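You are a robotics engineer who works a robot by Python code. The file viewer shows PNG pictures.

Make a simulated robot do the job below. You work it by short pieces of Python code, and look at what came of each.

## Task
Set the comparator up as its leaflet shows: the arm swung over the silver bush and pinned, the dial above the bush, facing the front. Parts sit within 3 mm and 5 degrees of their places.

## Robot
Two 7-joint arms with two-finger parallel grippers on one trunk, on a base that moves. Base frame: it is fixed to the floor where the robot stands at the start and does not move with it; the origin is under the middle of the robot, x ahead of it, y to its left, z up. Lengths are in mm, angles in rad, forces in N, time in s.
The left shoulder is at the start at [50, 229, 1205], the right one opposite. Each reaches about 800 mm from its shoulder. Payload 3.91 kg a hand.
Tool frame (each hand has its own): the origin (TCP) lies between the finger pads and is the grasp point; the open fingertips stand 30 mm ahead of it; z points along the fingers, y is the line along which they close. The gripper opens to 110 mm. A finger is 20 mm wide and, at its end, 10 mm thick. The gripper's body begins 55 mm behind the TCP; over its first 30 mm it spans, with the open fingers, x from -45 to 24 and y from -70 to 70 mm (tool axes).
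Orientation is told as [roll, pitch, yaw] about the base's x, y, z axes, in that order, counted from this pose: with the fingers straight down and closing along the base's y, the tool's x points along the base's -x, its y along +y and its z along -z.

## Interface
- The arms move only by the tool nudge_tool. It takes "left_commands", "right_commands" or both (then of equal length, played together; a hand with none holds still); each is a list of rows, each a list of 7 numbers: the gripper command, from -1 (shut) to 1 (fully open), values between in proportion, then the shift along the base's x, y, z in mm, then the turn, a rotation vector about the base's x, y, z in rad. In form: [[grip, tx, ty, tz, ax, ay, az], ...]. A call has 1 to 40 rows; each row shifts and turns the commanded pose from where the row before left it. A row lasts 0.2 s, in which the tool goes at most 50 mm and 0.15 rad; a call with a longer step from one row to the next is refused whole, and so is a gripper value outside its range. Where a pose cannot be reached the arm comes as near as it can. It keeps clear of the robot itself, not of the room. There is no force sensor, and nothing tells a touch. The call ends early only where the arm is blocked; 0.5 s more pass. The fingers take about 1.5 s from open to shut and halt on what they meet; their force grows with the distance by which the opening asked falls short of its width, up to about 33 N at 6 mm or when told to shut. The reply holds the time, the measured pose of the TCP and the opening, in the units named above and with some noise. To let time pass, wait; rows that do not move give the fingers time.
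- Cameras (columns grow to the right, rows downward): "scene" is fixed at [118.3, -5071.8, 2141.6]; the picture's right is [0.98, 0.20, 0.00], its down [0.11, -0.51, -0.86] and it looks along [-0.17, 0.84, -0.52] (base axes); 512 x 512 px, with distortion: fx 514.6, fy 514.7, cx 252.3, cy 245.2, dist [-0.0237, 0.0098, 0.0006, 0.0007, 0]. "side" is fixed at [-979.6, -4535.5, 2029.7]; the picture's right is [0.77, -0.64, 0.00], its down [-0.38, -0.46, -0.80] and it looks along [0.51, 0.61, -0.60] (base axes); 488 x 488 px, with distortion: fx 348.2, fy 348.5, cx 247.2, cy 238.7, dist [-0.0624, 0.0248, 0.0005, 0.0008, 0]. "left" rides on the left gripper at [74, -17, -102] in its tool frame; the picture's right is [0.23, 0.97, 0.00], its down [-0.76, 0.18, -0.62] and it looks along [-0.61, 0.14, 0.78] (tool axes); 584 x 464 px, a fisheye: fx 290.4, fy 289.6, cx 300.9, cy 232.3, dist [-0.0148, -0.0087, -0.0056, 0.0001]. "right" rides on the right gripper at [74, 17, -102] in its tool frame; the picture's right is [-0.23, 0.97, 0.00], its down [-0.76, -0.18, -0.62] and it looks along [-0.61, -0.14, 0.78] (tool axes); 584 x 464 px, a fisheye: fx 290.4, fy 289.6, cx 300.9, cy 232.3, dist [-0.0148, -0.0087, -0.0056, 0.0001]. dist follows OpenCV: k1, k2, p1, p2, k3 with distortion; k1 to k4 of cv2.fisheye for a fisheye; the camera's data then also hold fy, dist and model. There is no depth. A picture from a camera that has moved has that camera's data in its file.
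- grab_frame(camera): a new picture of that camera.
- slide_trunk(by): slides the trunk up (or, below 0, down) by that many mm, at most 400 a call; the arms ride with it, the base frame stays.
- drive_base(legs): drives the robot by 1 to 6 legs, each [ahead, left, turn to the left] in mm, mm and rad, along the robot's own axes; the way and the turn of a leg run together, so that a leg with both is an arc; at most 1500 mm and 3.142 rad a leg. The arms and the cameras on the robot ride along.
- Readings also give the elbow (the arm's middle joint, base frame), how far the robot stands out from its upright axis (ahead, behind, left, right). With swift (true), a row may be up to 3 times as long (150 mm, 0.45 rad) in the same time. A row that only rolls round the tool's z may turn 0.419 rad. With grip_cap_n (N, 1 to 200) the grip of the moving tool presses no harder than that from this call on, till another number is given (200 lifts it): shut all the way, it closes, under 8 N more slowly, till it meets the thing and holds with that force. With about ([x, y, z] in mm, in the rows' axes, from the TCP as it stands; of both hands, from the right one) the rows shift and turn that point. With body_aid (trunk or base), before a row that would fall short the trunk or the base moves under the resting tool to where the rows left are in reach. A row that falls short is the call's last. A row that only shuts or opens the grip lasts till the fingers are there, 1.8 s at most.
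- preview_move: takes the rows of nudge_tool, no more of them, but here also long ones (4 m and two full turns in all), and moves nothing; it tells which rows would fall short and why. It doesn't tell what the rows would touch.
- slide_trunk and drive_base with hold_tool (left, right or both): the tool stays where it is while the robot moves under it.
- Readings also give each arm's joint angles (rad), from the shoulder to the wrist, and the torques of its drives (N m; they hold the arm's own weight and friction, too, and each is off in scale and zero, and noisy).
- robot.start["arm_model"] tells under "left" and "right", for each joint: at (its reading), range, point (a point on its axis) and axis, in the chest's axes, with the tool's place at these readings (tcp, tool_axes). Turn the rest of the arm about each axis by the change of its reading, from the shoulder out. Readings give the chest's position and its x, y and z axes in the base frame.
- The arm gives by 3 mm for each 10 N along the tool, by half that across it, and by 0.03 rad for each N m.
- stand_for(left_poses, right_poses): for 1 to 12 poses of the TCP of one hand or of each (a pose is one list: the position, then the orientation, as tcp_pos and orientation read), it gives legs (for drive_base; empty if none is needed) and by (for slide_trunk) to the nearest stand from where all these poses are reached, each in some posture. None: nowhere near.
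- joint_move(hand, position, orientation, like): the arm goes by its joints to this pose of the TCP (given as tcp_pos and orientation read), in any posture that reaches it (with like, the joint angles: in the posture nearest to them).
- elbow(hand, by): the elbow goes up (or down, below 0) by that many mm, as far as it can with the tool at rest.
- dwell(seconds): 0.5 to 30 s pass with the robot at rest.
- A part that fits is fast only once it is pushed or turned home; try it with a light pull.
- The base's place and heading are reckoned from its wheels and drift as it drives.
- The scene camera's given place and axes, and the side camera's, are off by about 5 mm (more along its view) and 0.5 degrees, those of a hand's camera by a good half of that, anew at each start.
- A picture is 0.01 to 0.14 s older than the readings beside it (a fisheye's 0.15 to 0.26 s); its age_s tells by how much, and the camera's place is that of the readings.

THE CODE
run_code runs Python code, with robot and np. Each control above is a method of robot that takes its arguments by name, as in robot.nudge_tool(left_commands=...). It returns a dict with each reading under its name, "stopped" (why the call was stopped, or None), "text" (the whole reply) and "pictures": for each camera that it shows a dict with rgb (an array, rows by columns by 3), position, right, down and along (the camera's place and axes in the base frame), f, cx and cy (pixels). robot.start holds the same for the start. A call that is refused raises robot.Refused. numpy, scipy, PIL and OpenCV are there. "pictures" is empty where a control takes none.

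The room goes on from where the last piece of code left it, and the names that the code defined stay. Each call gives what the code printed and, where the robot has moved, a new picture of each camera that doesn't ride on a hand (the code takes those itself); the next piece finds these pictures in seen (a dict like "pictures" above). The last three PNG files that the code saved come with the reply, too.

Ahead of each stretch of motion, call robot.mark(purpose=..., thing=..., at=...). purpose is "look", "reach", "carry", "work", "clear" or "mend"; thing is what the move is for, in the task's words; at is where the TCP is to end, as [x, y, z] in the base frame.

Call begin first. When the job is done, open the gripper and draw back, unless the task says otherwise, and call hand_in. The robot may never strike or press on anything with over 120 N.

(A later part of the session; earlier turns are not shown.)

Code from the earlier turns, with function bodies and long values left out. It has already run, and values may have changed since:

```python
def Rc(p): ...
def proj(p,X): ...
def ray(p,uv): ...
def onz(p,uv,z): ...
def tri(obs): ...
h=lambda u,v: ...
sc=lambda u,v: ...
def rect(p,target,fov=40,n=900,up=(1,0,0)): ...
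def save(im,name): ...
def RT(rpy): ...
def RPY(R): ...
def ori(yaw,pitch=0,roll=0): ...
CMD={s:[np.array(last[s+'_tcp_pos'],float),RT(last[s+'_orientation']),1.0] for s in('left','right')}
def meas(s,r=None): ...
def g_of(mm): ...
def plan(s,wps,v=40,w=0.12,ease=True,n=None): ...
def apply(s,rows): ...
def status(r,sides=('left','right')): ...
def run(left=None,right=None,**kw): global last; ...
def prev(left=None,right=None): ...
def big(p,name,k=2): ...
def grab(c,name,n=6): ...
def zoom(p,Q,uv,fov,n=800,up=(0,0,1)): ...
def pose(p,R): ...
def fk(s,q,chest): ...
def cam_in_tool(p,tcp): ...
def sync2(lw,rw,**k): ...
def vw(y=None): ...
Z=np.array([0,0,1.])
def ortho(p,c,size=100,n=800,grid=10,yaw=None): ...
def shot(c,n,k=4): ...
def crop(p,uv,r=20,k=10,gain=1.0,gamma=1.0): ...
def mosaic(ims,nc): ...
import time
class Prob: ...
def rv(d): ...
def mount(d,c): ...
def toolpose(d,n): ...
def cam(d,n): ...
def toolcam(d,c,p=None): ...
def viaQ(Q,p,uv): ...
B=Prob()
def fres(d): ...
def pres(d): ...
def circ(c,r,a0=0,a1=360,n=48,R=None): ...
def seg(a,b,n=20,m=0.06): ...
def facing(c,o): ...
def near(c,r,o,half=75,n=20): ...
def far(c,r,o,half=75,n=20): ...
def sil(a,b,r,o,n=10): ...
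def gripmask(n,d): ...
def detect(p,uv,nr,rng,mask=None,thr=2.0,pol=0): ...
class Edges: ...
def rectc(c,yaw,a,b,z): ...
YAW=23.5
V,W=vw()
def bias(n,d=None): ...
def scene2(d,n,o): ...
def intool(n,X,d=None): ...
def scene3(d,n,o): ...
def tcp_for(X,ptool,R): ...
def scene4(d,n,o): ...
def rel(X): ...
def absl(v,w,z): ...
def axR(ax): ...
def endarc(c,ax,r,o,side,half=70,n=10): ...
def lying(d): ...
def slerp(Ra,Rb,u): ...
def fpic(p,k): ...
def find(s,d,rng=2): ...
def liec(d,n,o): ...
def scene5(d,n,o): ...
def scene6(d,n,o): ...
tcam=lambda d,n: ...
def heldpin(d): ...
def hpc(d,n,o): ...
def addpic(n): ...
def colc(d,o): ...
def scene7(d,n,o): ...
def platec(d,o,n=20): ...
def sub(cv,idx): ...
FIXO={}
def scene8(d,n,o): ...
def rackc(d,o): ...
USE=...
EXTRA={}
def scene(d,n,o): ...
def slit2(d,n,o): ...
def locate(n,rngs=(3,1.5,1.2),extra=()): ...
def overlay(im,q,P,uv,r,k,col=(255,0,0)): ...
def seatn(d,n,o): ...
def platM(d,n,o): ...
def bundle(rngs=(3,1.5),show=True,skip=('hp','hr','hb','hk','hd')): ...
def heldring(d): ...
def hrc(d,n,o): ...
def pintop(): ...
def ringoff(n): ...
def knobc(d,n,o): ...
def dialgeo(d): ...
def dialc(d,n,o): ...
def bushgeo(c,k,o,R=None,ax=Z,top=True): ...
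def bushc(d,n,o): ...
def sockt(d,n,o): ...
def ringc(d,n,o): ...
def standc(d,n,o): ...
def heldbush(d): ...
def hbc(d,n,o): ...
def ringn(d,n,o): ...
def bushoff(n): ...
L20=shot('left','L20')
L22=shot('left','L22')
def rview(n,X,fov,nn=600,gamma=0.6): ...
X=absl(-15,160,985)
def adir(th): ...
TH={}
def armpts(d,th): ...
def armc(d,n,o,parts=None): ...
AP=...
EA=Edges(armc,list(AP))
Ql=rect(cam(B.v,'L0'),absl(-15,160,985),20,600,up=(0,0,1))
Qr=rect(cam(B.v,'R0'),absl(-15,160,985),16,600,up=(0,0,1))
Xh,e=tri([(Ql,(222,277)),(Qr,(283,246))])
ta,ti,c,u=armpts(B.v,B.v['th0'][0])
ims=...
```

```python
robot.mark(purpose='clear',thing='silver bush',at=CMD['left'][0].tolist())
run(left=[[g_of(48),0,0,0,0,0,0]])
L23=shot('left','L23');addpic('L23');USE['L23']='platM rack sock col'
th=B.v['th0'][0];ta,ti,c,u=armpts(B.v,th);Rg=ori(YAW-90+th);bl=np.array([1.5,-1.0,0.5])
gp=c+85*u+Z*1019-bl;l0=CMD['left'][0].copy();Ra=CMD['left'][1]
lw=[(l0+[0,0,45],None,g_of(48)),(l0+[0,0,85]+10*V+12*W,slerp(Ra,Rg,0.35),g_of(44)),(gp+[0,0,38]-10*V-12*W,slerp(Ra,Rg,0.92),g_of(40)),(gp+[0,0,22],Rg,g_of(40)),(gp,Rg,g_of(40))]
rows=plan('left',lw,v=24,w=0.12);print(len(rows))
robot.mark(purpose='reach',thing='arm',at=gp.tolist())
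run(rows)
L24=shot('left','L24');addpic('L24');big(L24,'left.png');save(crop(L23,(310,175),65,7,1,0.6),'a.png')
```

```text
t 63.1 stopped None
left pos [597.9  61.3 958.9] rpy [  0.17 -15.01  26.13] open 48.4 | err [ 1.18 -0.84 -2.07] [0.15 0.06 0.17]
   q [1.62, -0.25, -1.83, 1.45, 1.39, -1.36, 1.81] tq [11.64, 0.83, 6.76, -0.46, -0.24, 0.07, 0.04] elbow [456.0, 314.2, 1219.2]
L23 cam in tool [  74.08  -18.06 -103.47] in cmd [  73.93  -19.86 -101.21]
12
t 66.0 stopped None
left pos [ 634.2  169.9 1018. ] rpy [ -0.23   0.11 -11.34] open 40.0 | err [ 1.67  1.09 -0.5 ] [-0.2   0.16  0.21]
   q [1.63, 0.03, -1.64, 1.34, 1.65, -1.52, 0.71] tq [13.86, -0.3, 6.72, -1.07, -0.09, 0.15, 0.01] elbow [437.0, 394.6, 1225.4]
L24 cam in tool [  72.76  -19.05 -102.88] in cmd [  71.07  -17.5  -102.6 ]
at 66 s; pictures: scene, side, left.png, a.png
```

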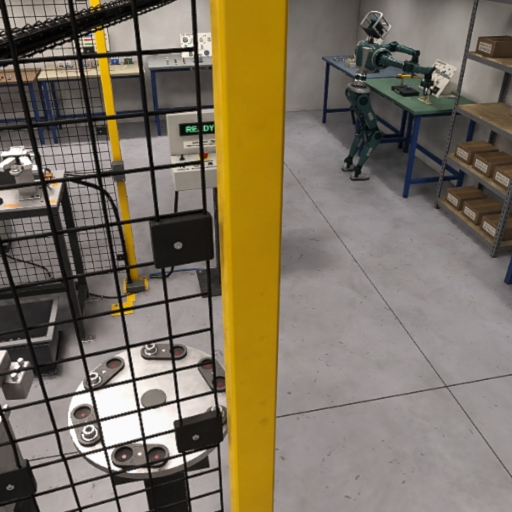

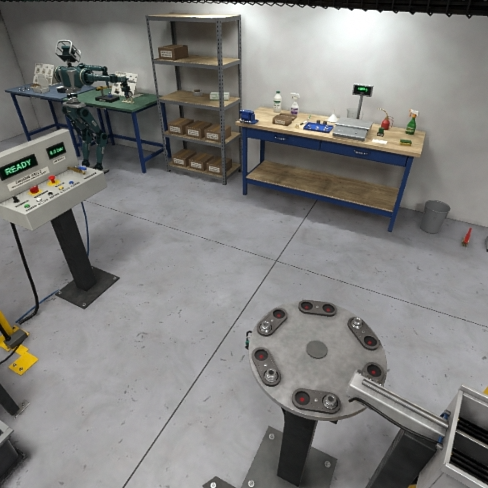

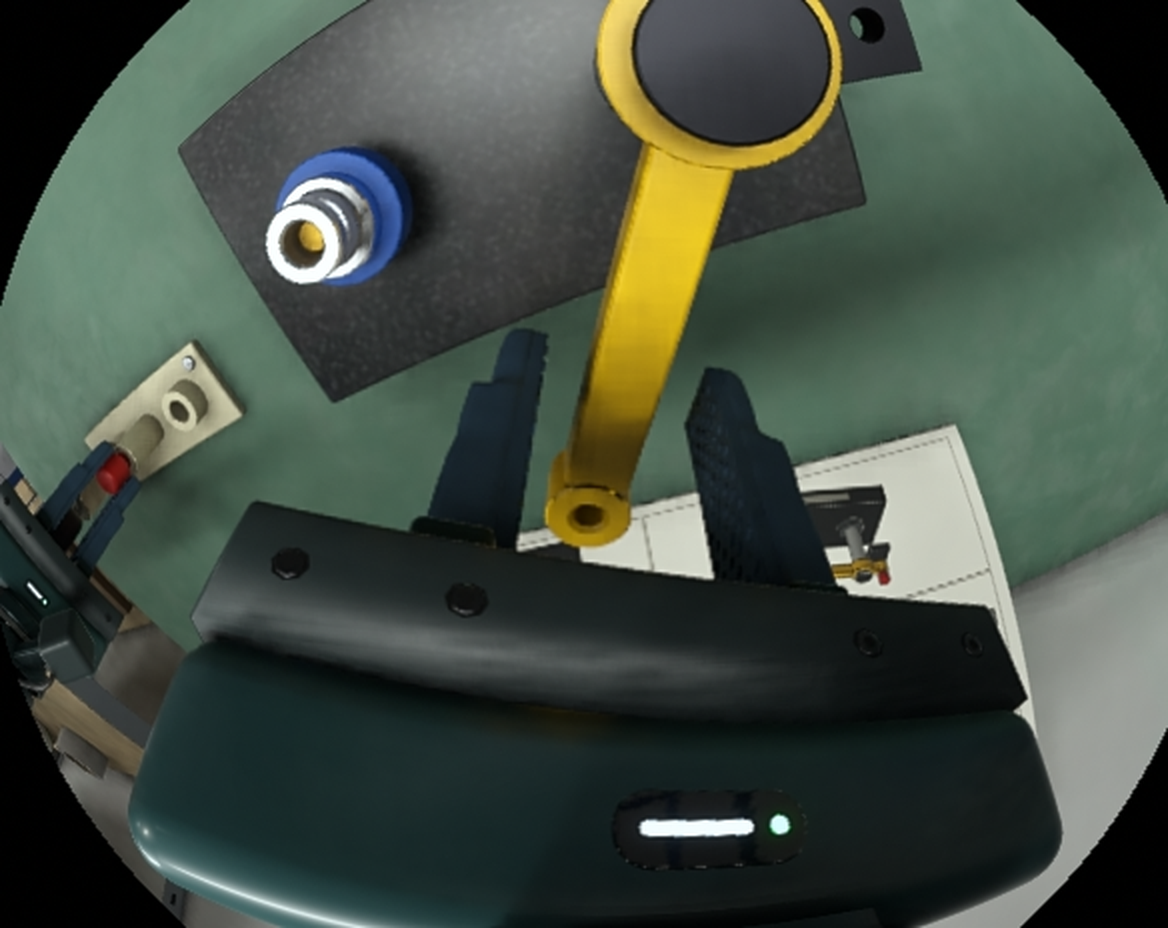

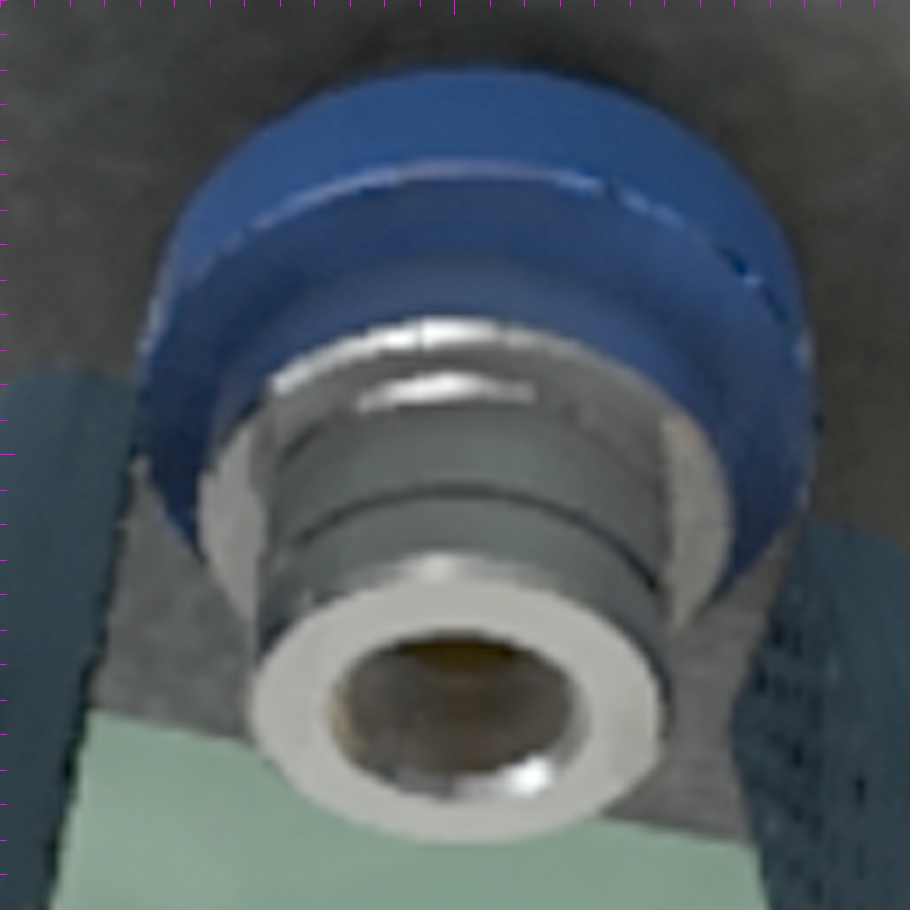

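```python
B.add('idx',[42,0,983.6,3.8],[0.5,3,1.5,1]);B.add('bar',[7.5],[2]);B.add('hubt',[24,1004.5,17.8,1015],[2,2,2,2])
def idxp(d):i=d['idx'];return np.r_[d['col'][:2],i[2]]-adir(i[1])*i[0]
def topc(d,n,o):
    a=d['arm'];th=d[TH.get(n,'th0')][0];ta,ti,c,u=armpts(d,th);ua=np.degrees(np.arctan2(u[1],u[0]));hb=d['hubt'];s=np.cross(Z,u)
    C={'capt':circ(c+Z*hb[3],hb[2],n=48),'hubt':circ(c+Z*hb[1],hb[0],ua+25,ua+335,48),'tio':circ(ti,a[9],ua-120,ua+120,24)+({'nomask':1},),'tii':circ(ti,a[8],n=14)+({'nomask':1,'w':.5},),
       'barL':seg(c+30*u+s*d['bar'][0]+Z*(a[3]-1),c+70*u+s*d['bar'][0]+Z*(a[3]-1),10),'barR':seg(c+30*u-s*d['bar'][0]+Z*(a[13]+1),c+70*u-s*d['bar'][0]+Z*(a[13]+1),10)}
    if n=='L24':C['idx']=circ(idxp(d),d['idx'][3],n=20)
    return C
def platT(d,n,o):
    Pc=platec(d,FIXO[n]);return {k:x for k,x in Pc.items() if k[1]!='b'}
EXTRA.update(top=topc,platT=platT);USE['L24']='platT rack'
locate('L24',(5,3,1.5));USE['L24']='platT rack top'
E1=Edges(scene,['L24'])
for rng in(5,3,2,1.5):E1.find(B.v,rng);B.solve(E1.res,['eL24','idx','bar','hubt','th0'])
B.show();E1.report(B.v);print(rel(idxp(B.v)),bias('L24'))
save(E1.draw(B.v,'L24'),'a.png');save(np.hstack([E1.draw(B.v,'L24',(420,30),40,10,0.6),E1.draw(B.v,'L24',(295,245),40,10,0.6)]),'b.png')
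```

```text
L24 rFLFR:10/+0.16/0.16 rFRBR:7/+0.20/0.33 rBRBL:9/-0.09/0.09 rBLFL:10/-0.62/0.62 pFLFR:8/-0.07/0.07 pFRBR:20/-0.02/0.04 pBRBL:16/-0.02/0.05 pBLFL:9/+0.09/0.15
L24 e [-0.79 -0.36 -0.72  0.    0.05  0.02] +- [0.24 0.25 0.18 0.07 0.08 0.03] bias (array([ 1.74, -1.09, -0.29]), array([0.02, 0.19, 0.25]))
eL24 [-0.23 -0.76 -1.33  0.01  0.18  0.04] +- [0.06 0.09 0.09 0.03 0.04 0.03]
idx [ 41.91   0.32 983.2    3.56] +- [0.42 0.18 0.86 0.08]
bar [7.82] +- [0.04]
hubt [  25.19  998.11   18.95 1008.38] +- [0.09 0.41 0.07 0.39]
th0 [54.48] +- [0.06]
L24 rFLFR:10/+0.23/0.23 rFRBR:7/+0.55/0.55 rBRBL:9/-0.05/0.05 rBLFL:10/-0.85/0.85 pFLFR:8/+0.17/0.17 pFRBR:20/+0.03/0.06 pBRBL:16/+0.14/0.14 pBLFL:8/+0.79/0.79 capt:33/+0.03/0.20 hubt:30/-0.01/0.14 tio:22/-0.12/0.25 tii:13/-0.16/0.23 barL:10/+0.25/0.25 barR:10/+0.38/0.38 idx:14/+0.06/0.53
[ -0.22 174.22 983.2 ] (array([ 2.3 , -1.49, -0.9 ]), array([0.03, 0.32, 0.27]))
at 66 s; pictures: a.png, b.png
```

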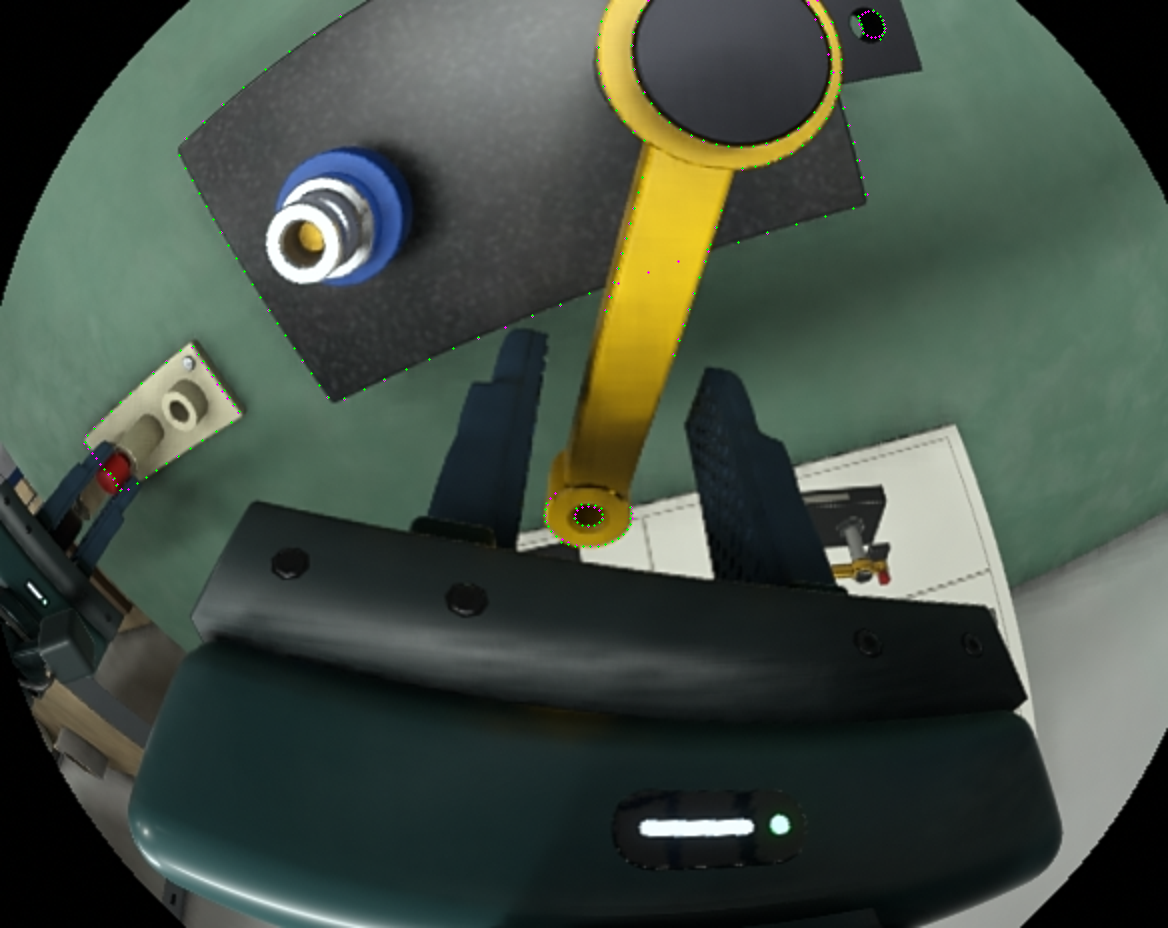

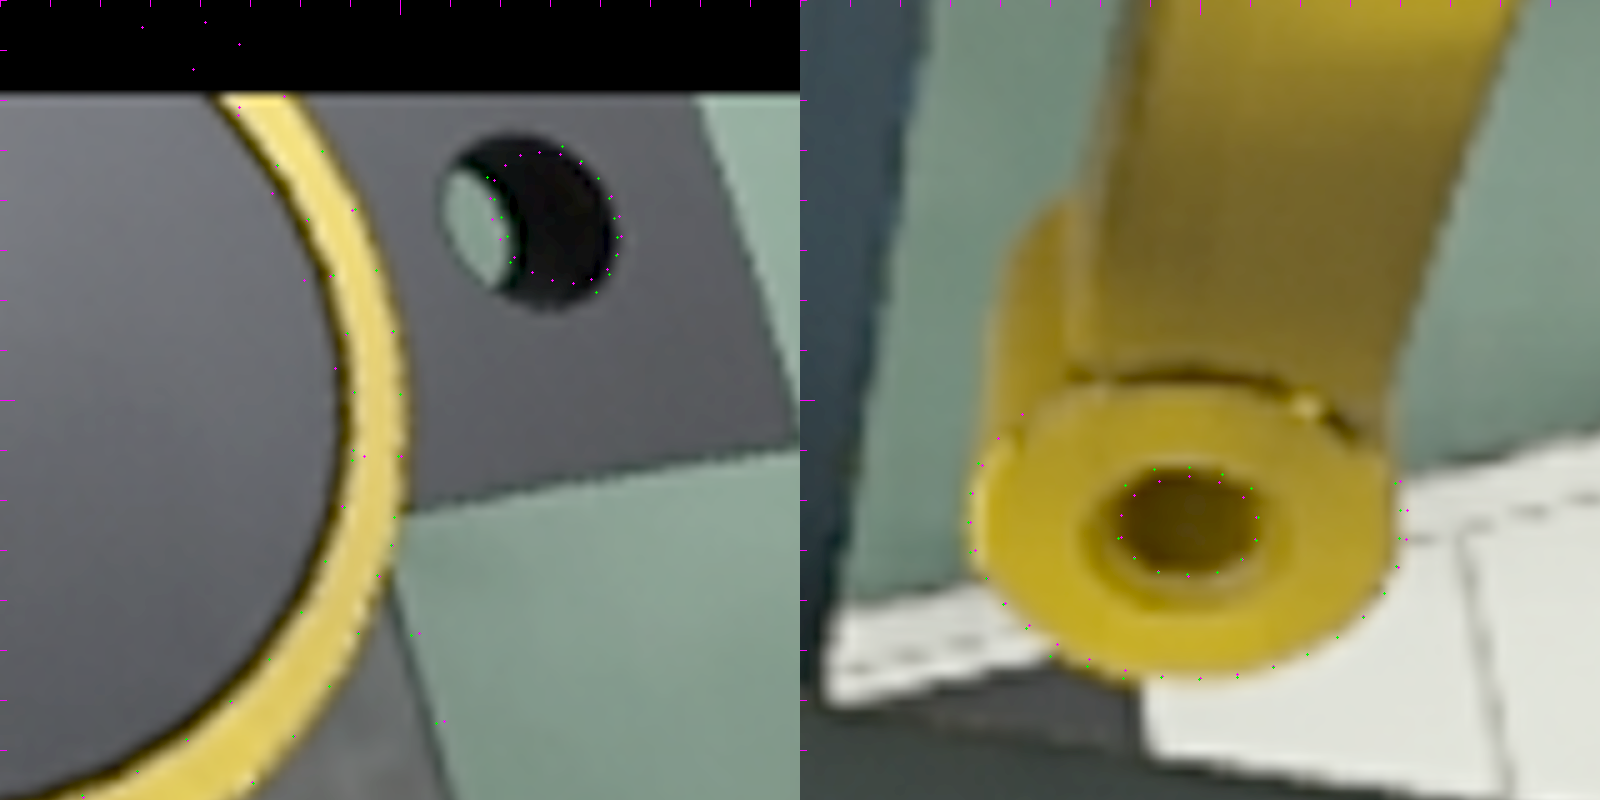

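```python
B.add('idx',[42,0,983.6,4.8],[0.3,3,1.0,1]);B.add('hubt',[23.8,1004.3,17.8,1015],[2,0.3,2,0.3]);B.v['eL24']=np.array([-0.8,0.4,-0.7,0,0.05,0.02])
def topc(d,n,o):
    a=d['arm'];th=d[TH.get(n,'th0')][0];ta,ti,c,u=armpts(d,th);ua=np.degrees(np.arctan2(u[1],u[0]));hb=d['hubt'];s=np.cross(Z,u)
    C={'capt':circ(c+Z*hb[3],hb[2],n=48),'hubt':circ(c+Z*hb[1],hb[0],ua+25,ua+335,48),'tio':circ(ti,a[9],ua-100,ua+100,24)+({'nomask':1},),'tii':circ(ti-Z*1.0,a[8],n=14)+({'nomask':1,'w':.5},),
       'barL':seg(c+30*u+s*d['bar'][0]+Z*(a[3]-1),c+70*u+s*d['bar'][0]+Z*(a[3]-1),10),'barR':seg(c+30*u-s*d['bar'][0]+Z*(a[13]+1),c+70*u-s*d['bar'][0]+Z*(a[13]+1),10)}
    if n=='L24':C['idx']=circ(idxp(d),d['idx'][3],n=24)
    return C
EXTRA['top']=topc
E1=Edges(scene,['L24'])
for rng in(4,3,2,1.5):E1.find(B.v,rng);B.solve(E1.res,['eL24','idx','bar','hubt','th0'])
B.show();E1.report(B.v)
def armx(d,n,o):
    C=armc(d,n,o,AP[n])
    return {k:x for k,x in C.items() if k in('tao','tio','tii','cap','tib')}
EXTRA['armx']=armx
for n in('L0','R0','R2','R11','L6','L17'):USE[n]+=' armx'
for n in('R12','R13','R14','R15','L8','L10','L11','L12','L19','L20','L21','L22','L23','R19'):USE.pop(n,None)
for n in('L17','L18'):USE[n]=USE[n].replace(' ringn','')
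B.sig['stand'][:]=1;t0=time.time();bundle((1.5,),skip=('hp','hr','hb','stand','dial'));print(time.time()-t0)
S0=np.r_[B.v['seat2'][:2],0];E1.find(B.v,1.5);E1.report(B.v);print(rel(idxp(B.v)),rel(np.r_[B.v['col'][:2],0]),B.v['eL24'],bias('L24'))
save(np.hstack([E1.draw(B.v,'L24',(420,30),40,10,0.6),E1.draw(B.v,'L24',(295,245),40,10,0.6)]),'b.png')
```

```text
eL24 [-0.63  0.52 -1.09 -0.24  0.12 -0.02] +- [0.05 0.06 0.07 0.02 0.04 0.03]
idx [ 41.89   0.02 983.04   4.67] +- [0.25 0.1  0.55 0.05]
bar [8.79] +- [0.04]
hubt [  23.87 1004.59   17.9  1014.7 ] +- [0.06 0.21 0.05 0.2 ]
th0 [54.93] +- [0.04]
L24 rFLFR:10/+0.05/0.05 rFRBR:8/-0.30/0.70 rBRBL:9/-0.09/0.09 rBLFL:10/-0.44/0.44 pFLFR:8/-0.15/0.15 pFRBR:20/+0.09/0.10 pBRBL:16/-0.02/0.04 pBLFL:9/+0.05/0.08 capt:33/+0.03/0.12 hubt:30/-0.04/0.13 tio:24/+0.03/0.16 tii:14/-0.63/0.63 barL:10/-0.08/0.12 barR:10/-0.06/0.06 idx:24/-0.04/0.16
mleft [ 0.18 -4.51 -0.66 -0.09 -0.01  0.38] +- [0.27 0.2  0.4  0.05 0.05 0.06]
mright [ 0.48  3.88  0.38  0.13 -0.23  0.04] +- [0.27 0.18 0.39 0.05 0.05 0.06]
drift [-4.87 -0.62 -0.07] +- [0.91 0.91 0.09]
fing [ 9.62 29.48  0.78] +- [0.1  0.44 0.15]
zt [850.94] +- [0.38]
plate [579.09 119.94  23.51 158.54 268.66 889.59] +- [0.3  0.28 0.05 0.21 0.33 0.36]
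rack [ 740.75 -153.     23.46   58.96  178.72  857.86] +- [0.4  0.39 0.08 0.14 0.36 0.4 ]
blue2 [461.3  561.73 863.88  26.73   8.26] +- [0.46 0.52 0.4  0.07 0.04]
brass2 [717.39 -97.98 905.96   7.62] +- [0.48 0.33 0.67 0.05]
seat2 [603.67  63.61 905.43  19.61   8.32] +- [0.29 0.27 0.34 0.04 0.11]
sock [717.36 -98.03 872.9   14.64] +- [0.36 0.33 0.4  0.04]
lie [  16.74 -130.49    1.67   48.02    7.62] +- [0.31 0.36 0.17 0.26 0.03]
col [551.22 184.69  13.9   25.93 901.23] +- [0.31 0.33 0.03 0.06 0.35]
ch [0.9] +- [0.18]
seatr [19.77] +- [0.07]
knobr [ 739.17 -148.64  919.97   10.77  901.09] +- [0.41 0.83 1.35 0.11 1.5 ]
bush [652.18 601.63  19.82   8.56  14.1   27.62   9.03] +- [0.66 0.57 0.1  0.15 0.08 0.19 0.06]
ring [603.07  63.71 920.76] +- [0.33 0.29 0.49]
arm [  42.04  119.92 1004.41 1004.09   12.15   24.   1003.      4.      3.97   11.98   17.22 1014.88  985.    985.42] +- [0.14 0.19 0.31 0.33 0.07 2.   3.   1.   0.08 0.06 0.13 0.32 3.   0.35]
th0 [54.87] +- [0.06]
idx [ 41.88  -0.04 982.95   4.66] +- [0.26 0.11 0.58 0.05]
bar [8.76] +- [0.04]
hubt [  23.81 1004.59   17.87 1014.65] +- [0.08 0.22 0.07 0.22]
60.20841073989868
L24 rFLFR:10/-0.06/0.08 rFRBR:8/-0.18/0.59 rBRBL:9/-0.05/0.05 rBLFL:10/-0.47/0.47 pFLFR:8/-0.10/0.10 pFRBR:20/+0.03/0.05 pBRBL:16/-0.02/0.04 pBLFL:8/-0.00/0.06 capt:33/+0.03/0.11 hubt:30/-0.03/0.13 tio:24/-0.00/0.20 tii:14/-0.38/0.38 barL:10/-0.08/0.14 barR:10/-0.05/0.05 idx:24/-0.04/0.16
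[  0.2  173.83 982.95] [  0.17 131.95   0.  ] [-0.2   0.31 -1.54 -0.17  0.07 -0.04] (array([ 2.33, -0.42, -1.11]), array([-0.15,  0.2 ,  0.19]))
at 66 s; pictures: b.png
```

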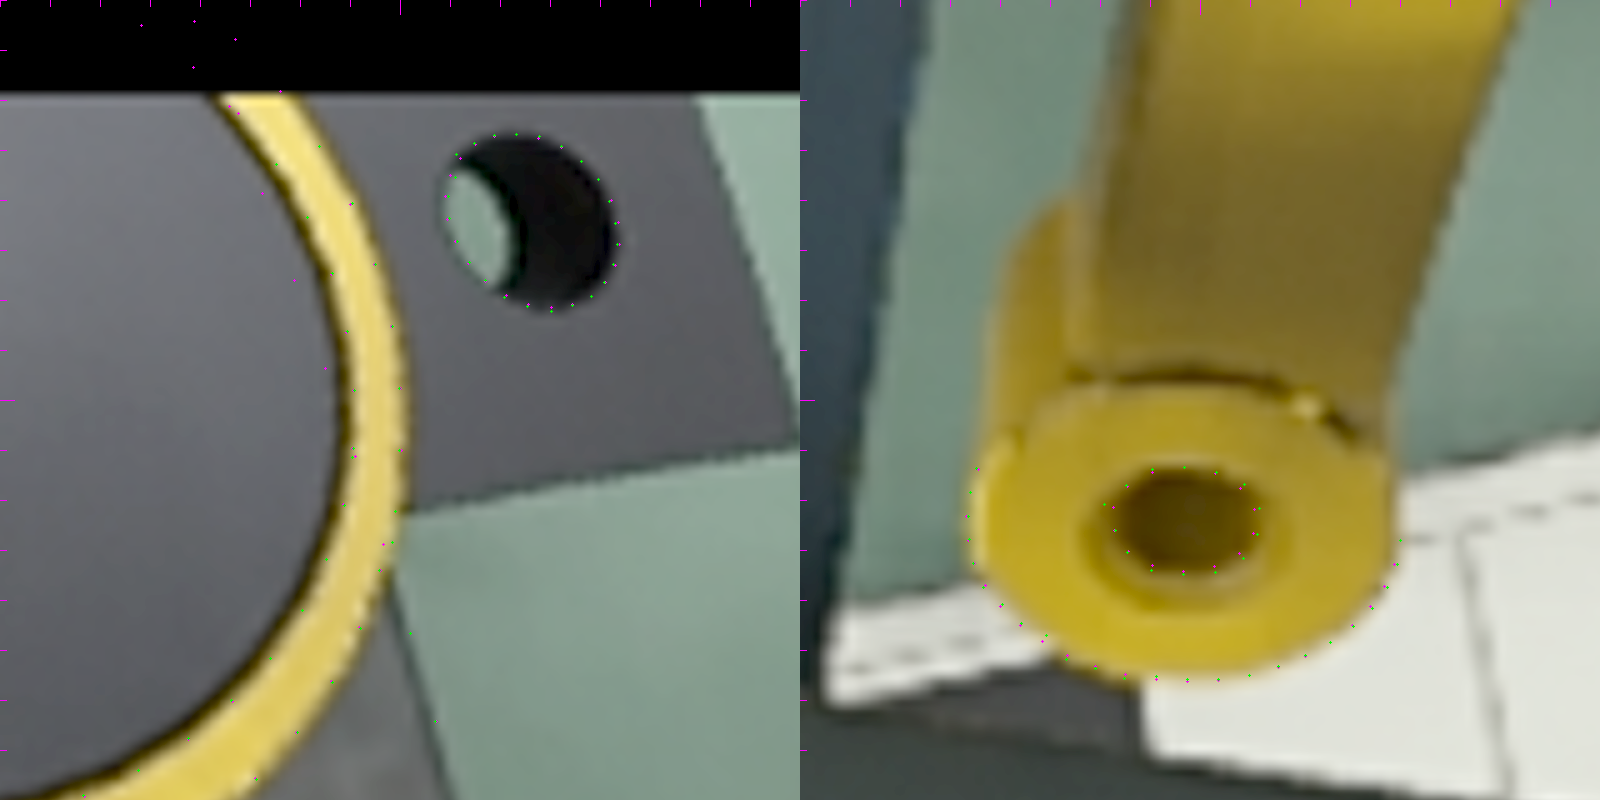

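```python
th=B.v['th0'][0];ta,ti,c,u=armpts(B.v,th);print('bar in tool',intool('L24',c+85*u+Z*1004),intool('L24',c+Z*1004))
cc=c-bias('L24')[0]*[1,1,0]
def arc(s,cc,deg,n,g):
    p0,Ra,_=CMD[s];wt=np.ones(n)
    if n>=6:wt[[0,-1]]=0.3;wt[[1,-2]]=0.7
    rows=[];pp=p0;prev_=0
    for a_ in np.cumsum(wt)/wt.sum()*deg:
        p=rv([0,0,a_])@(p0-cc)+cc;rows.append([g,*[float(x) for x in p-pp],0,0,float(np.radians(a_-prev_))]);pp=p;prev_=a_
    return rows
rows=arc('left',cc,-th,13,-1)
robot.mark(purpose='work',thing='arm',at=(c+85*adir(0)+Z*1019).tolist())
run([[-1,0,0,0,0,0,0]]+rows)
L25=shot('left','L25');addpic('L25');big(L25,'left.png')
```

```text
bar in tool [ 0.18 -0.85 13.39] [85.18 -0.45 13.63]
t 69.8 stopped None
left pos [ 586.2  108.3 1017.5] rpy [  0.     0.17 -66.  ] open 17.8 | err [ 2.52  0.99 -1.  ] [0.16 0.07 0.43]
   q [1.62, -0.05, -1.62, 1.49, 1.62, -1.52, -0.01] tq [13.6, 0.98, 7.98, -1.62, -0.56, 0.42, -0.36] elbow [445.2, 372.7, 1223.1]
L25 cam in tool [  71.96  -18.35 -102.28] in cmd [  71.41  -16.17 -101.5 ]
at 70 s; pictures: scene, side, left.png
```

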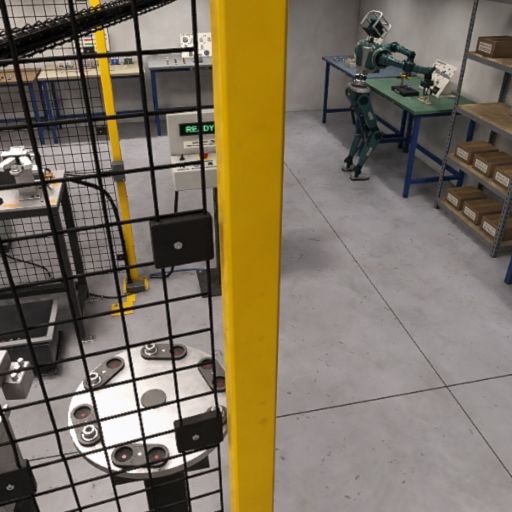

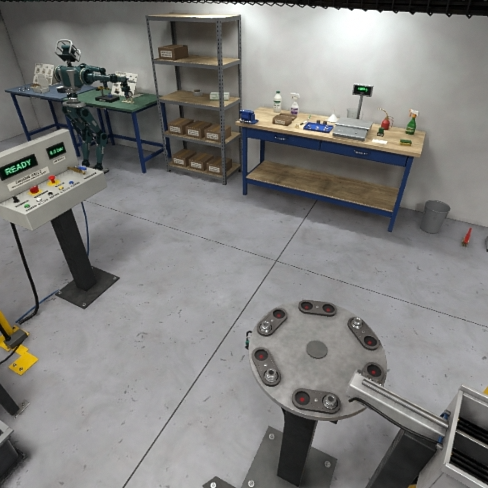

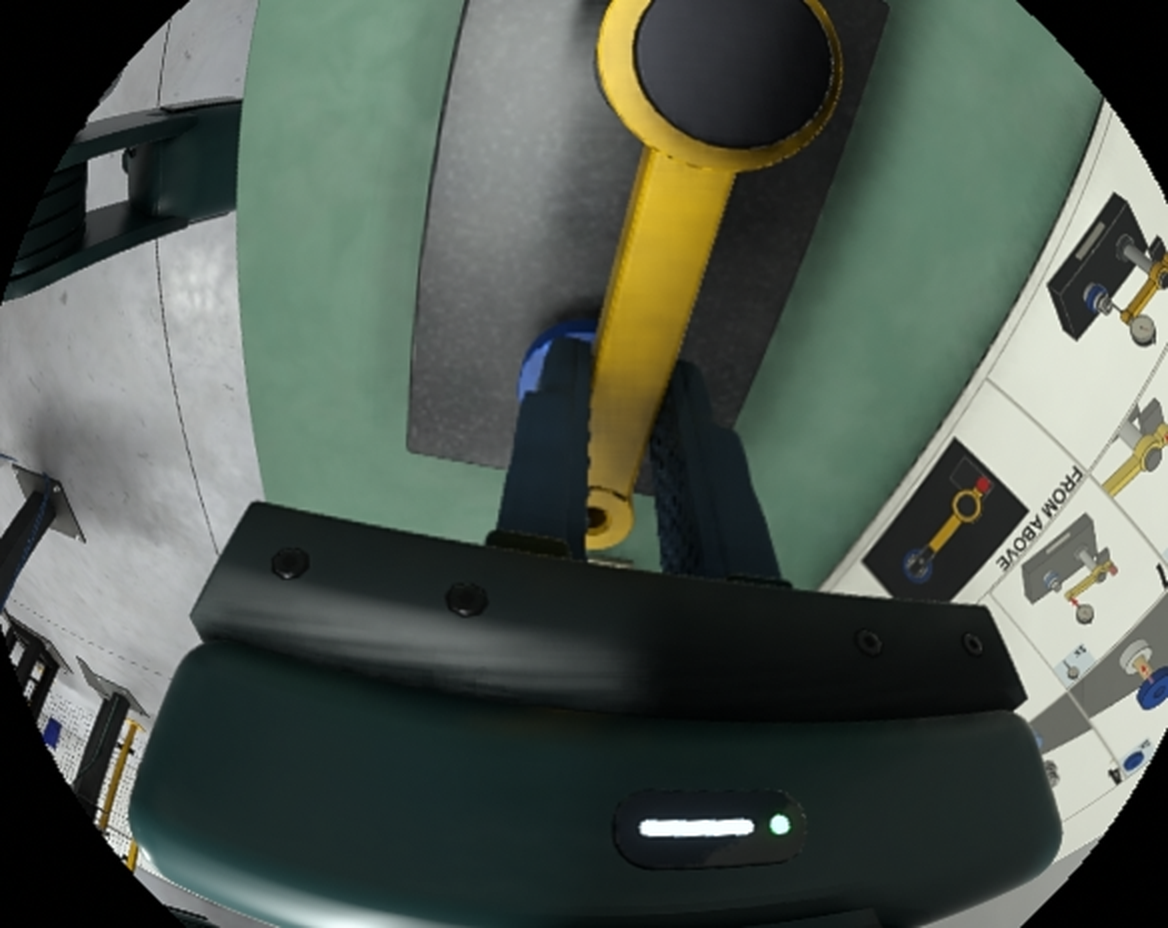

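```python
B.add('th1',[0.5],[5]);TH['L25']='th1'
def topc2(d,n,o):
    C=topc(d,n,o);C.pop('tii');kp=({'nomask':1,'keep':lambda uv:uv[:,0]>298},);C['tio']=C['tio'][:2]+kp;return C
EXTRA['top2']=topc2;USE['L25']='platT top2'
E1=locate('L25',(5,3,2,1.5),['th1']);B.show();save(E1.draw(B.v,'L25'),'a.png')
```

```text
L25 pFLFR:16/-0.09/0.15 pFRBR:5/+0.59/0.73 pBRBL:15/-0.02/0.11 capt:33/+0.09/0.21 hubt:29/+0.08/0.57 tio:10/-0.03/0.35 barL:9/+0.29/0.29 barR:10/-0.05/0.11
L25 e [ 0.56  1.56 -0.25  0.17  0.03  0.19] +- [0.07 0.04 0.09 0.05 0.03 0.05] bias (array([ 2.6 ,  0.17, -1.02]), array([0.32, 0.18, 0.67]))
eL25 [ 0.56  1.56 -0.25  0.17  0.03  0.19] +- [0.07 0.04 0.09 0.05 0.03 0.05]
th1 [0.9] +- [0.06]
at 70 s; pictures: a.png
```

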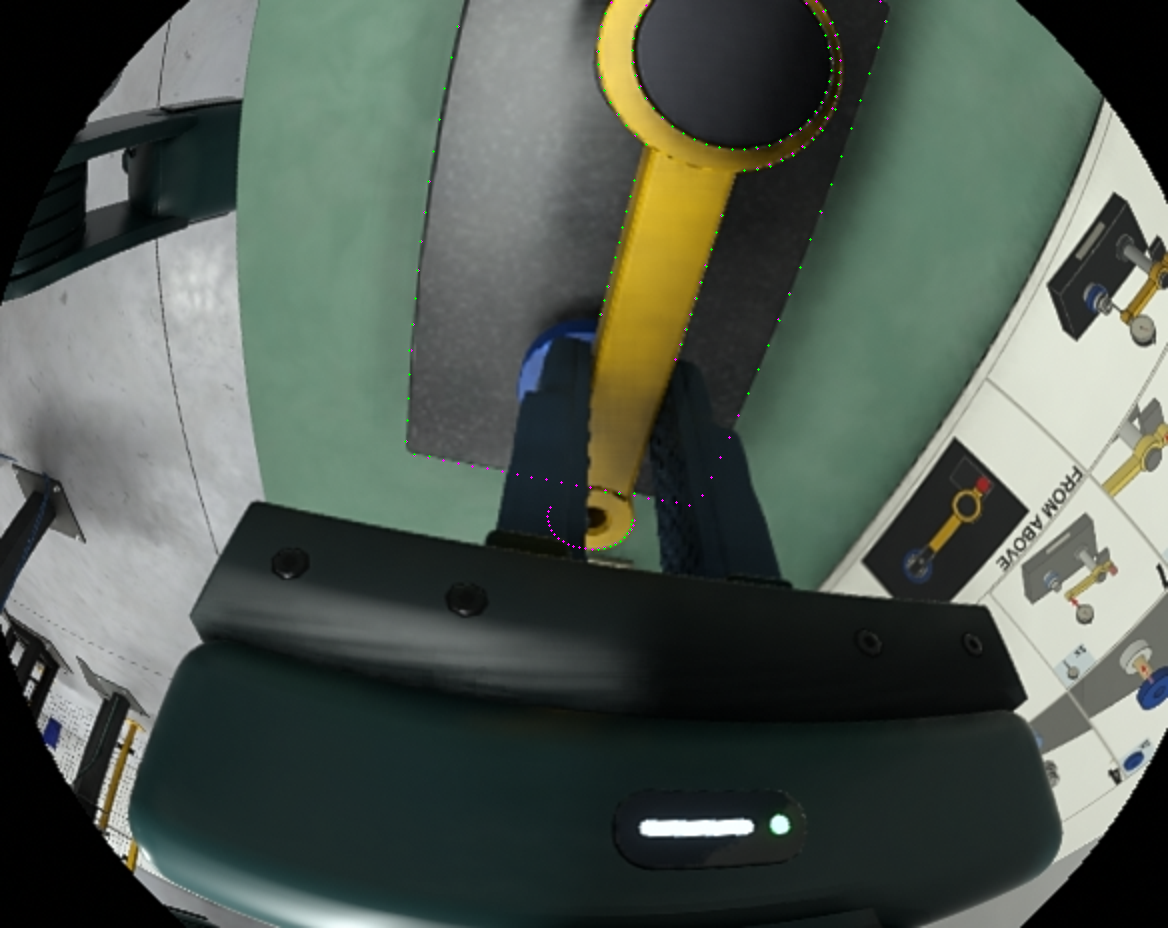

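```python
robot.mark(purpose='work',thing='arm',at=(c+85*adir(0)+Z*1019).tolist())
run(arc('left',cc,-0.9,2,-1))
L26=shot('left','L26');addpic('L26');B.add('th2',[0.],[5]);TH['L26']='th2';USE['L26']='platT top2'
E1=locate('L26',(4,3,2,1.5),['th2']);B.show()
```

```text
t 70.4 stopped None
left pos [ 583.2  106.9 1016.7] rpy [  0.     0.17 -67.04] open 17.9 | err [ 0.75  0.13 -1.8 ] [0.16 0.07 0.3 ]
   q [1.62, -0.05, -1.62, 1.5, 1.62, -1.52, -0.02] tq [13.08, -0.49, 8.59, -0.94, -0.16, 0.47, -0.24] elbow [445.2, 372.7, 1223.1]
L26 cam in tool [  73.66  -15.73 -102.48] in cmd [  73.09  -15.37 -100.9 ]
L26 pFLFR:16/-0.16/0.16 pFRBR:5/+0.84/0.85 pBRBL:15/-0.06/0.06 capt:33/+0.13/0.20 hubt:29/+0.09/0.56 tio:10/-0.05/0.13 barL:9/+0.22/0.22 barR:10/-0.04/0.11
L26 e [ 1.2   0.02  0.36  0.21 -0.05  0.66] +- [0.07 0.04 0.09 0.05 0.04 0.05] bias (array([ 2.86,  0.28, -1.11]), array([0.39, 0.18, 0.86]))
eL26 [ 1.2   0.02  0.36  0.21 -0.05  0.66] +- [0.07 0.04 0.09 0.05 0.04 0.05]
th2 [0.19] +- [0.06]
at 70 s; pictures: scene, side
```

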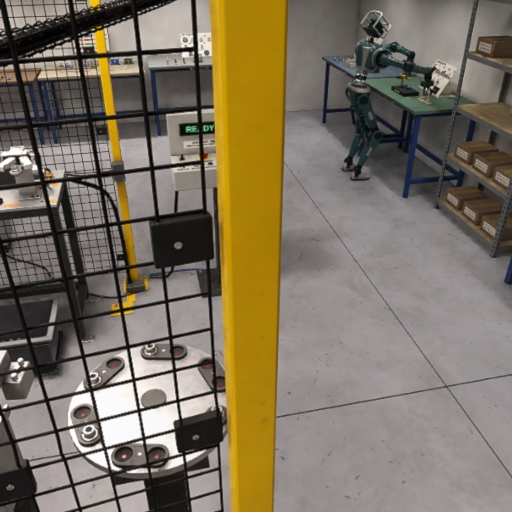

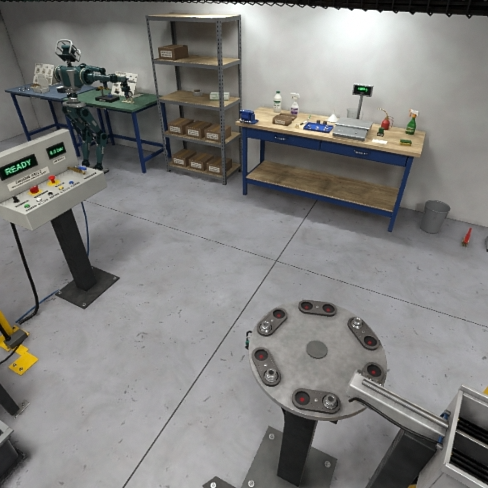

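```python
robot.mark(purpose='clear',thing='arm',at=absl(-30,430,1120).tolist())
run([[g_of(40),0,0,0,0,0,0]])
L27=shot('left','L27');addpic('L27');B.add('th3',[0.],[5]);TH['L27']='th3';USE['L27']='platT top'
E1=locate('L27',(4,3,2,1.5),['th3']);B.show()
l0=CMD['left'][0].copy();Ra=CMD['left'][1];Rp=ori(-40,-28)
lw=[(l0+[0,0,42],None,g_of(40)),(absl(-5,130,1095),slerp(Ra,Rp,0.15),g_of(100)),(absl(-30,430,1120),Rp,g_of(100))]
lr=plan('left',lw,v=36);print(len(lr))
rr=[[-1,0,0,z,0,0,0] for z in(1.5,3,5,6,7,8,8,8,8,7,5,3)]
rr=[[-1,0,0,0,0,0,0]]*(len(lr)-len(rr))+rr
robot.mark(purpose='carry',thing='red pin',at=(CMD['right'][0]+[0,0,69.5]).tolist())
run(lr,rr)
R21=shot('right','R21');addpic('R21');L28=shot('left','L28');addpic('L28');big(L28,'left.png');save(crop(R21,(295,175),60,8,1,0.7),'a.png')
```

```text
t 71.1 stopped None
left pos [ 586.2  106.6 1018.1] rpy [  0.     0.17 -67.04] open 39.9 | err [ 3.75 -0.17 -0.4 ] [0.16 0.07 0.3 ]
   q [1.62, -0.05, -1.62, 1.49, 1.62, -1.52, -0.02] tq [12.42, 0.25, 6.67, -0.7, -0.03, 0.06, 0.0] elbow [445.7, 371.6, 1220.8]
L27 cam in tool [  73.33  -18.04 -102.98] in cmd [  71.33  -15.03 -102.8 ]
L27 pFLFR:14/-0.08/0.09 pFRBR:10/+0.57/0.81 pBRBL:15/-0.05/0.06 capt:33/+0.16/0.18 hubt:29/+0.18/0.65 tio:24/-0.04/0.34 tii:14/-0.25/0.25 barL:10/+0.00/0.13 barR:10/-0.03/0.05
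L27 e [-0.29  0.01 -0.42  0.14 -0.05  0.08] +- [0.08 0.04 0.07 0.04 0.03 0.05] bias (array([ 2.54, -1.3 ,  0.13]), array([0.24, 0.12, 0.35]))
eL27 [-0.29  0.01 -0.42  0.14 -0.05  0.08] +- [0.08 0.04 0.07 0.04 0.03 0.05]
th3 [-0.28] +- [0.06]
15
t 74.6 stopped None
left pos [ 407.5  445.8 1118.3] rpy [  0.23 -28.02 -40.22] open 99.2 | err [ 2.8  -0.18 -1.7 ] [ 0.14 -0.14 -0.11]
   q [1.54, 1.52, -1.24, 2.24, 1.93, -1.35, -0.36] tq [5.68, -0.04, 6.2, -1.16, 0.04, 0.43, 0.03] elbow [58.7, 583.2, 1211.4]
right pos [ 738.3 -147.8 1003.1] rpy [  0.17   0.17 -66.35] open 20.1 | err [ 0.47  0.21 -0.03] [ 0.23 -0.09  0.15]
   q [1.52, 1.29, -1.57, 1.77, -1.59, 1.53, -1.1] tq [7.98, 0.14, 7.9, 1.06, 0.01, -0.09, 0.07] elbow [530.9, -365.0, 1204.1]
R21 cam in tool [  73.9    15.73 -102.53] in cmd [  73.65   15.74 -102.77]
L28 cam in tool [  72.72  -17.72 -102.88] in cmd [  71.61  -16.03 -100.26]
at 75 s; pictures: scene, side, left.png, a.png
```

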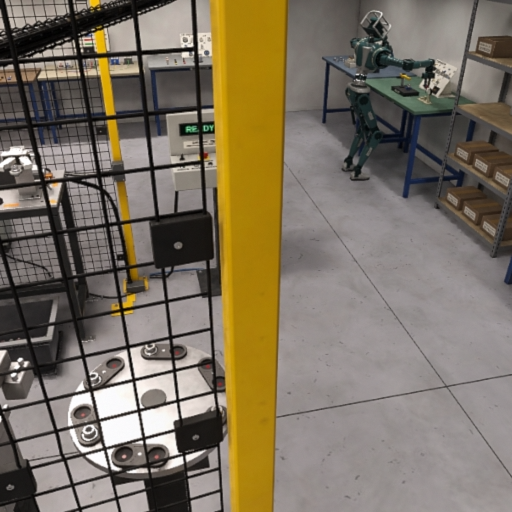

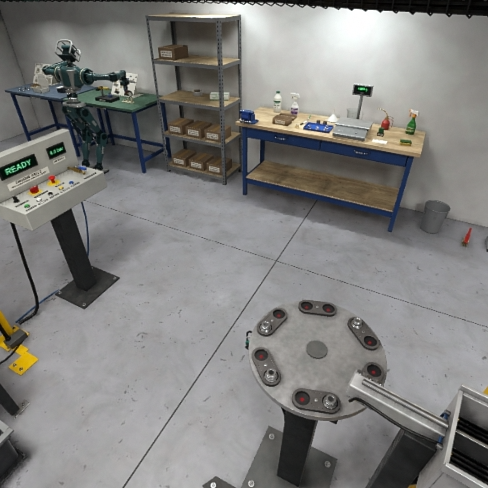

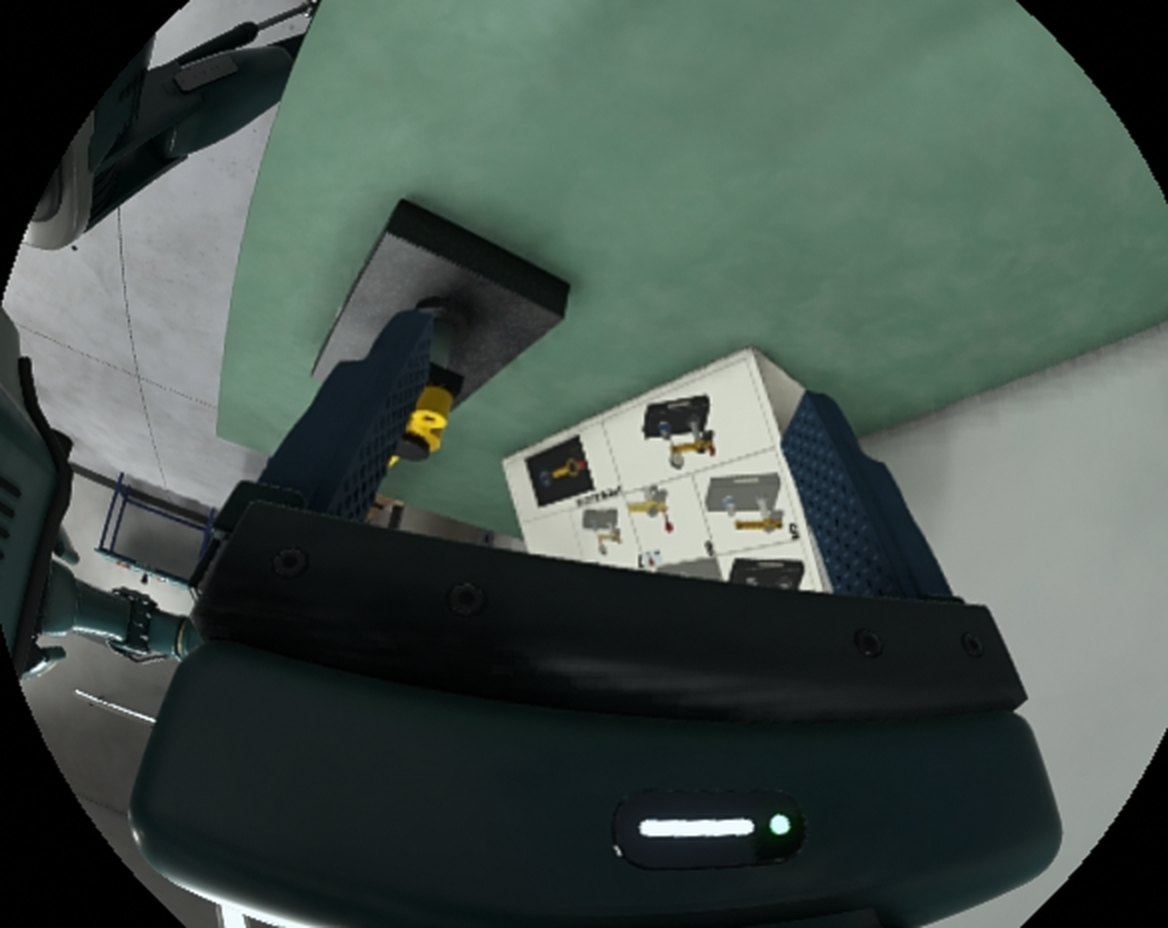

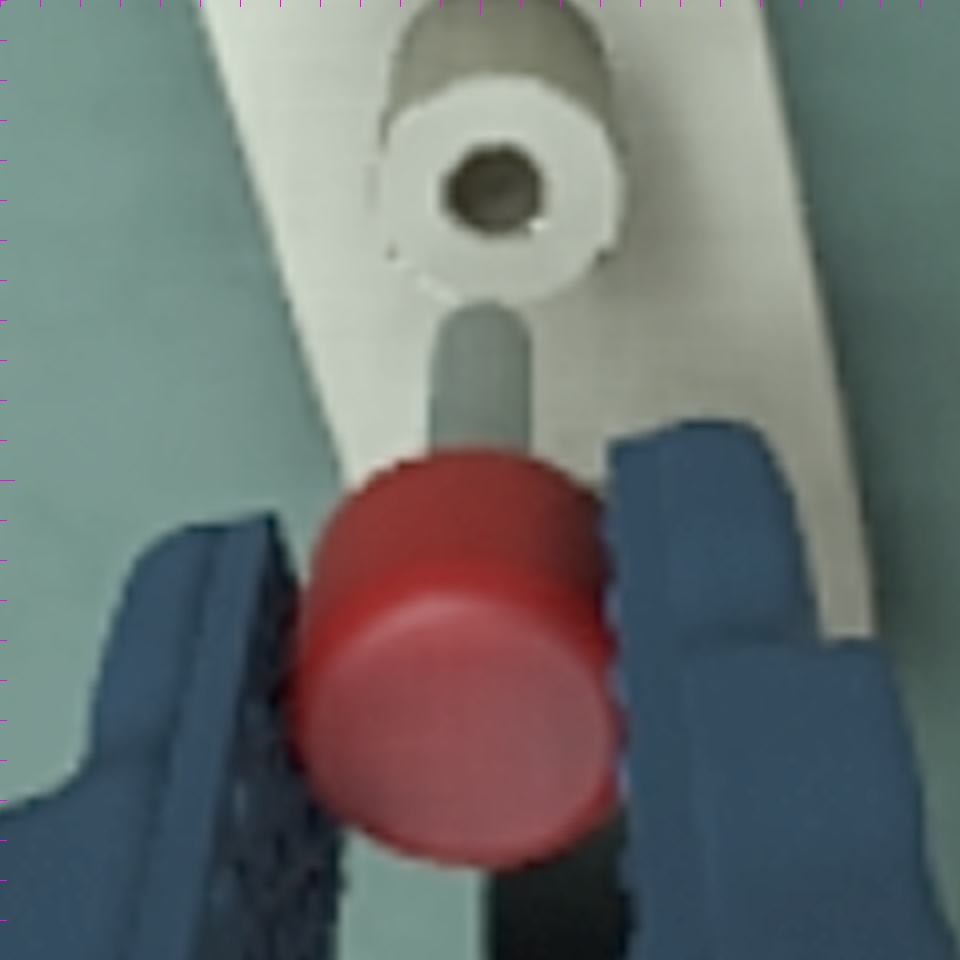

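```python
USE['R21']='rack sockt';locate('R21',(4,2,1.5));locate_=0
USE['R19']='rack knob sockt';USE['R20']='rack sockt';locate('R19',(2,1.5));locate('R20',(2,1.5))
kt=intool('R20',B.v['knobr'][:3]);kb=intool('R20',np.r_[B.v['knobr'][:2],B.v['rack'][5]]);print(kt,kb)
for n in('R19','R20','R21'):USE.pop(n)
B.add('hk',[kt[0],0,kt[2],kb[0],0,kb[2],3.8],[0.4,0.4,0.4,0.5,1,3,0.5])
def heldknob(d):
    x=d['hk'];t=x[:3];e=x[3:6];ax=(e-t)/np.linalg.norm(e-t);return t,e,ax
def hkc(d,n,o):
    t,e,ax=heldknob(d);k=d['knobr'];r=d['hk'][6];f=({'f':'red','thr':6,'nomask':1},);g=({'nomask':1},);Lk=k[2]-k[4]
    return {'kt':endarc(t+1.5*ax,ax,k[3]-0.3,o,-1,50,12)+f,'kb':endarc(t+(Lk-0.8)*ax,ax,k[3]-0.3,o,1,45,12)+f,'s':sil(e-20*ax,e-5*ax,r,o,8)+g,'e':endarc(e,ax,r-1.0,o,1,45,7)+g}
EHK=Edges(hkc,['R21'],tcam)
for rng in(4,2,1.5):EHK.find(B.v,rng);B.solve(EHK.res,['hk'])
B.show();EHK.report(B.v);save(EHK.draw(B.v,'R21',(295,185),45,10,0.7),'a.png')
t_,e_,ax=heldknob(B.v);ta,ti,c,u=armpts(B.v,B.v['th3'][0])
hv=tcp_for(ta+[0,0,14],e_,CMD['right'][1])-np.array([0.5,-2,0]);r0=CMD['right'][0].copy();print(rel(r0),rel(hv))
rw=[(r0+[0,0,25]+15*W,None,-1),(absl(22,-90,1098),None,-1),(absl(5,60,1116),None,-1),(hv+[0,0,20]-25*W,None,-1),(hv,None,-1)]
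rows=plan('right',rw,v=32);prev(right=rows+[[-1,0,0,-25,0,0,0]]*2)
```

```text
R21 rFLFR:7/+0.05/0.09 rBRBL:8/-0.14/0.14 rBLFL:10/+0.02/0.06 sockt:30/+0.04/0.14
R21 e [ 1.69 -0.08  0.52 -0.01 -0.01 -0.02] +- [0.29 0.28 0.52 0.11 0.11 0.09] bias (array([ 0.76, -0.54,  1.03]), array([ 0.2 , -0.08, -0.05]))
R19 rFLFR:10/+0.30/0.30 rFRBR:2/+0.17/0.43 rBRBL:5/-0.17/0.17 rBLFL:10/+0.17/0.17 ks:12/+0.14/0.26 kt:12/+0.12/0.22 kb:12/-0.02/0.10 sockt:30/-0.04/0.12
R19 e [-0.32  0.76  0.96 -0.08  0.06 -0.07] +- [0.06 0.11 0.15 0.09 0.08 0.06] bias (array([ 1.16, -1.23, -0.75]), array([ 0.16, -0.07, -0.02]))
R20 rFLFR:6/+0.51/0.51 rFRBR:2/+0.04/0.04 rBRBL:6/-0.05/0.10 rBLFL:10/+0.12/0.12 sockt:30/-0.02/0.16
R20 e [-0.26  0.69  0.87 -0.02  0.09 -0.05] +- [0.16 0.12 0.26 0.1  0.11 0.09] bias (array([ 1.22, -1.2 , -0.94]), array([ 0.22, -0.03,  0.01]))
[ 0.43  0.31 12.73] [ 0.23  0.19 74.83]
hk [ 0.38  0.14 12.54  0.34 -0.42 72.91  3.98] +- [0.23 0.14 0.28 0.42 0.14 0.99 0.06]
R21 kt:12/+0.25/0.47 kb:12/+0.12/0.24 s:16/-0.00/0.06 e:7/+0.05/0.14
[  38.65 -247.57 1003.13] [   1.14  175.69 1091.33]
every row is in reach
at 75 s; pictures: scene, side, a.png
```

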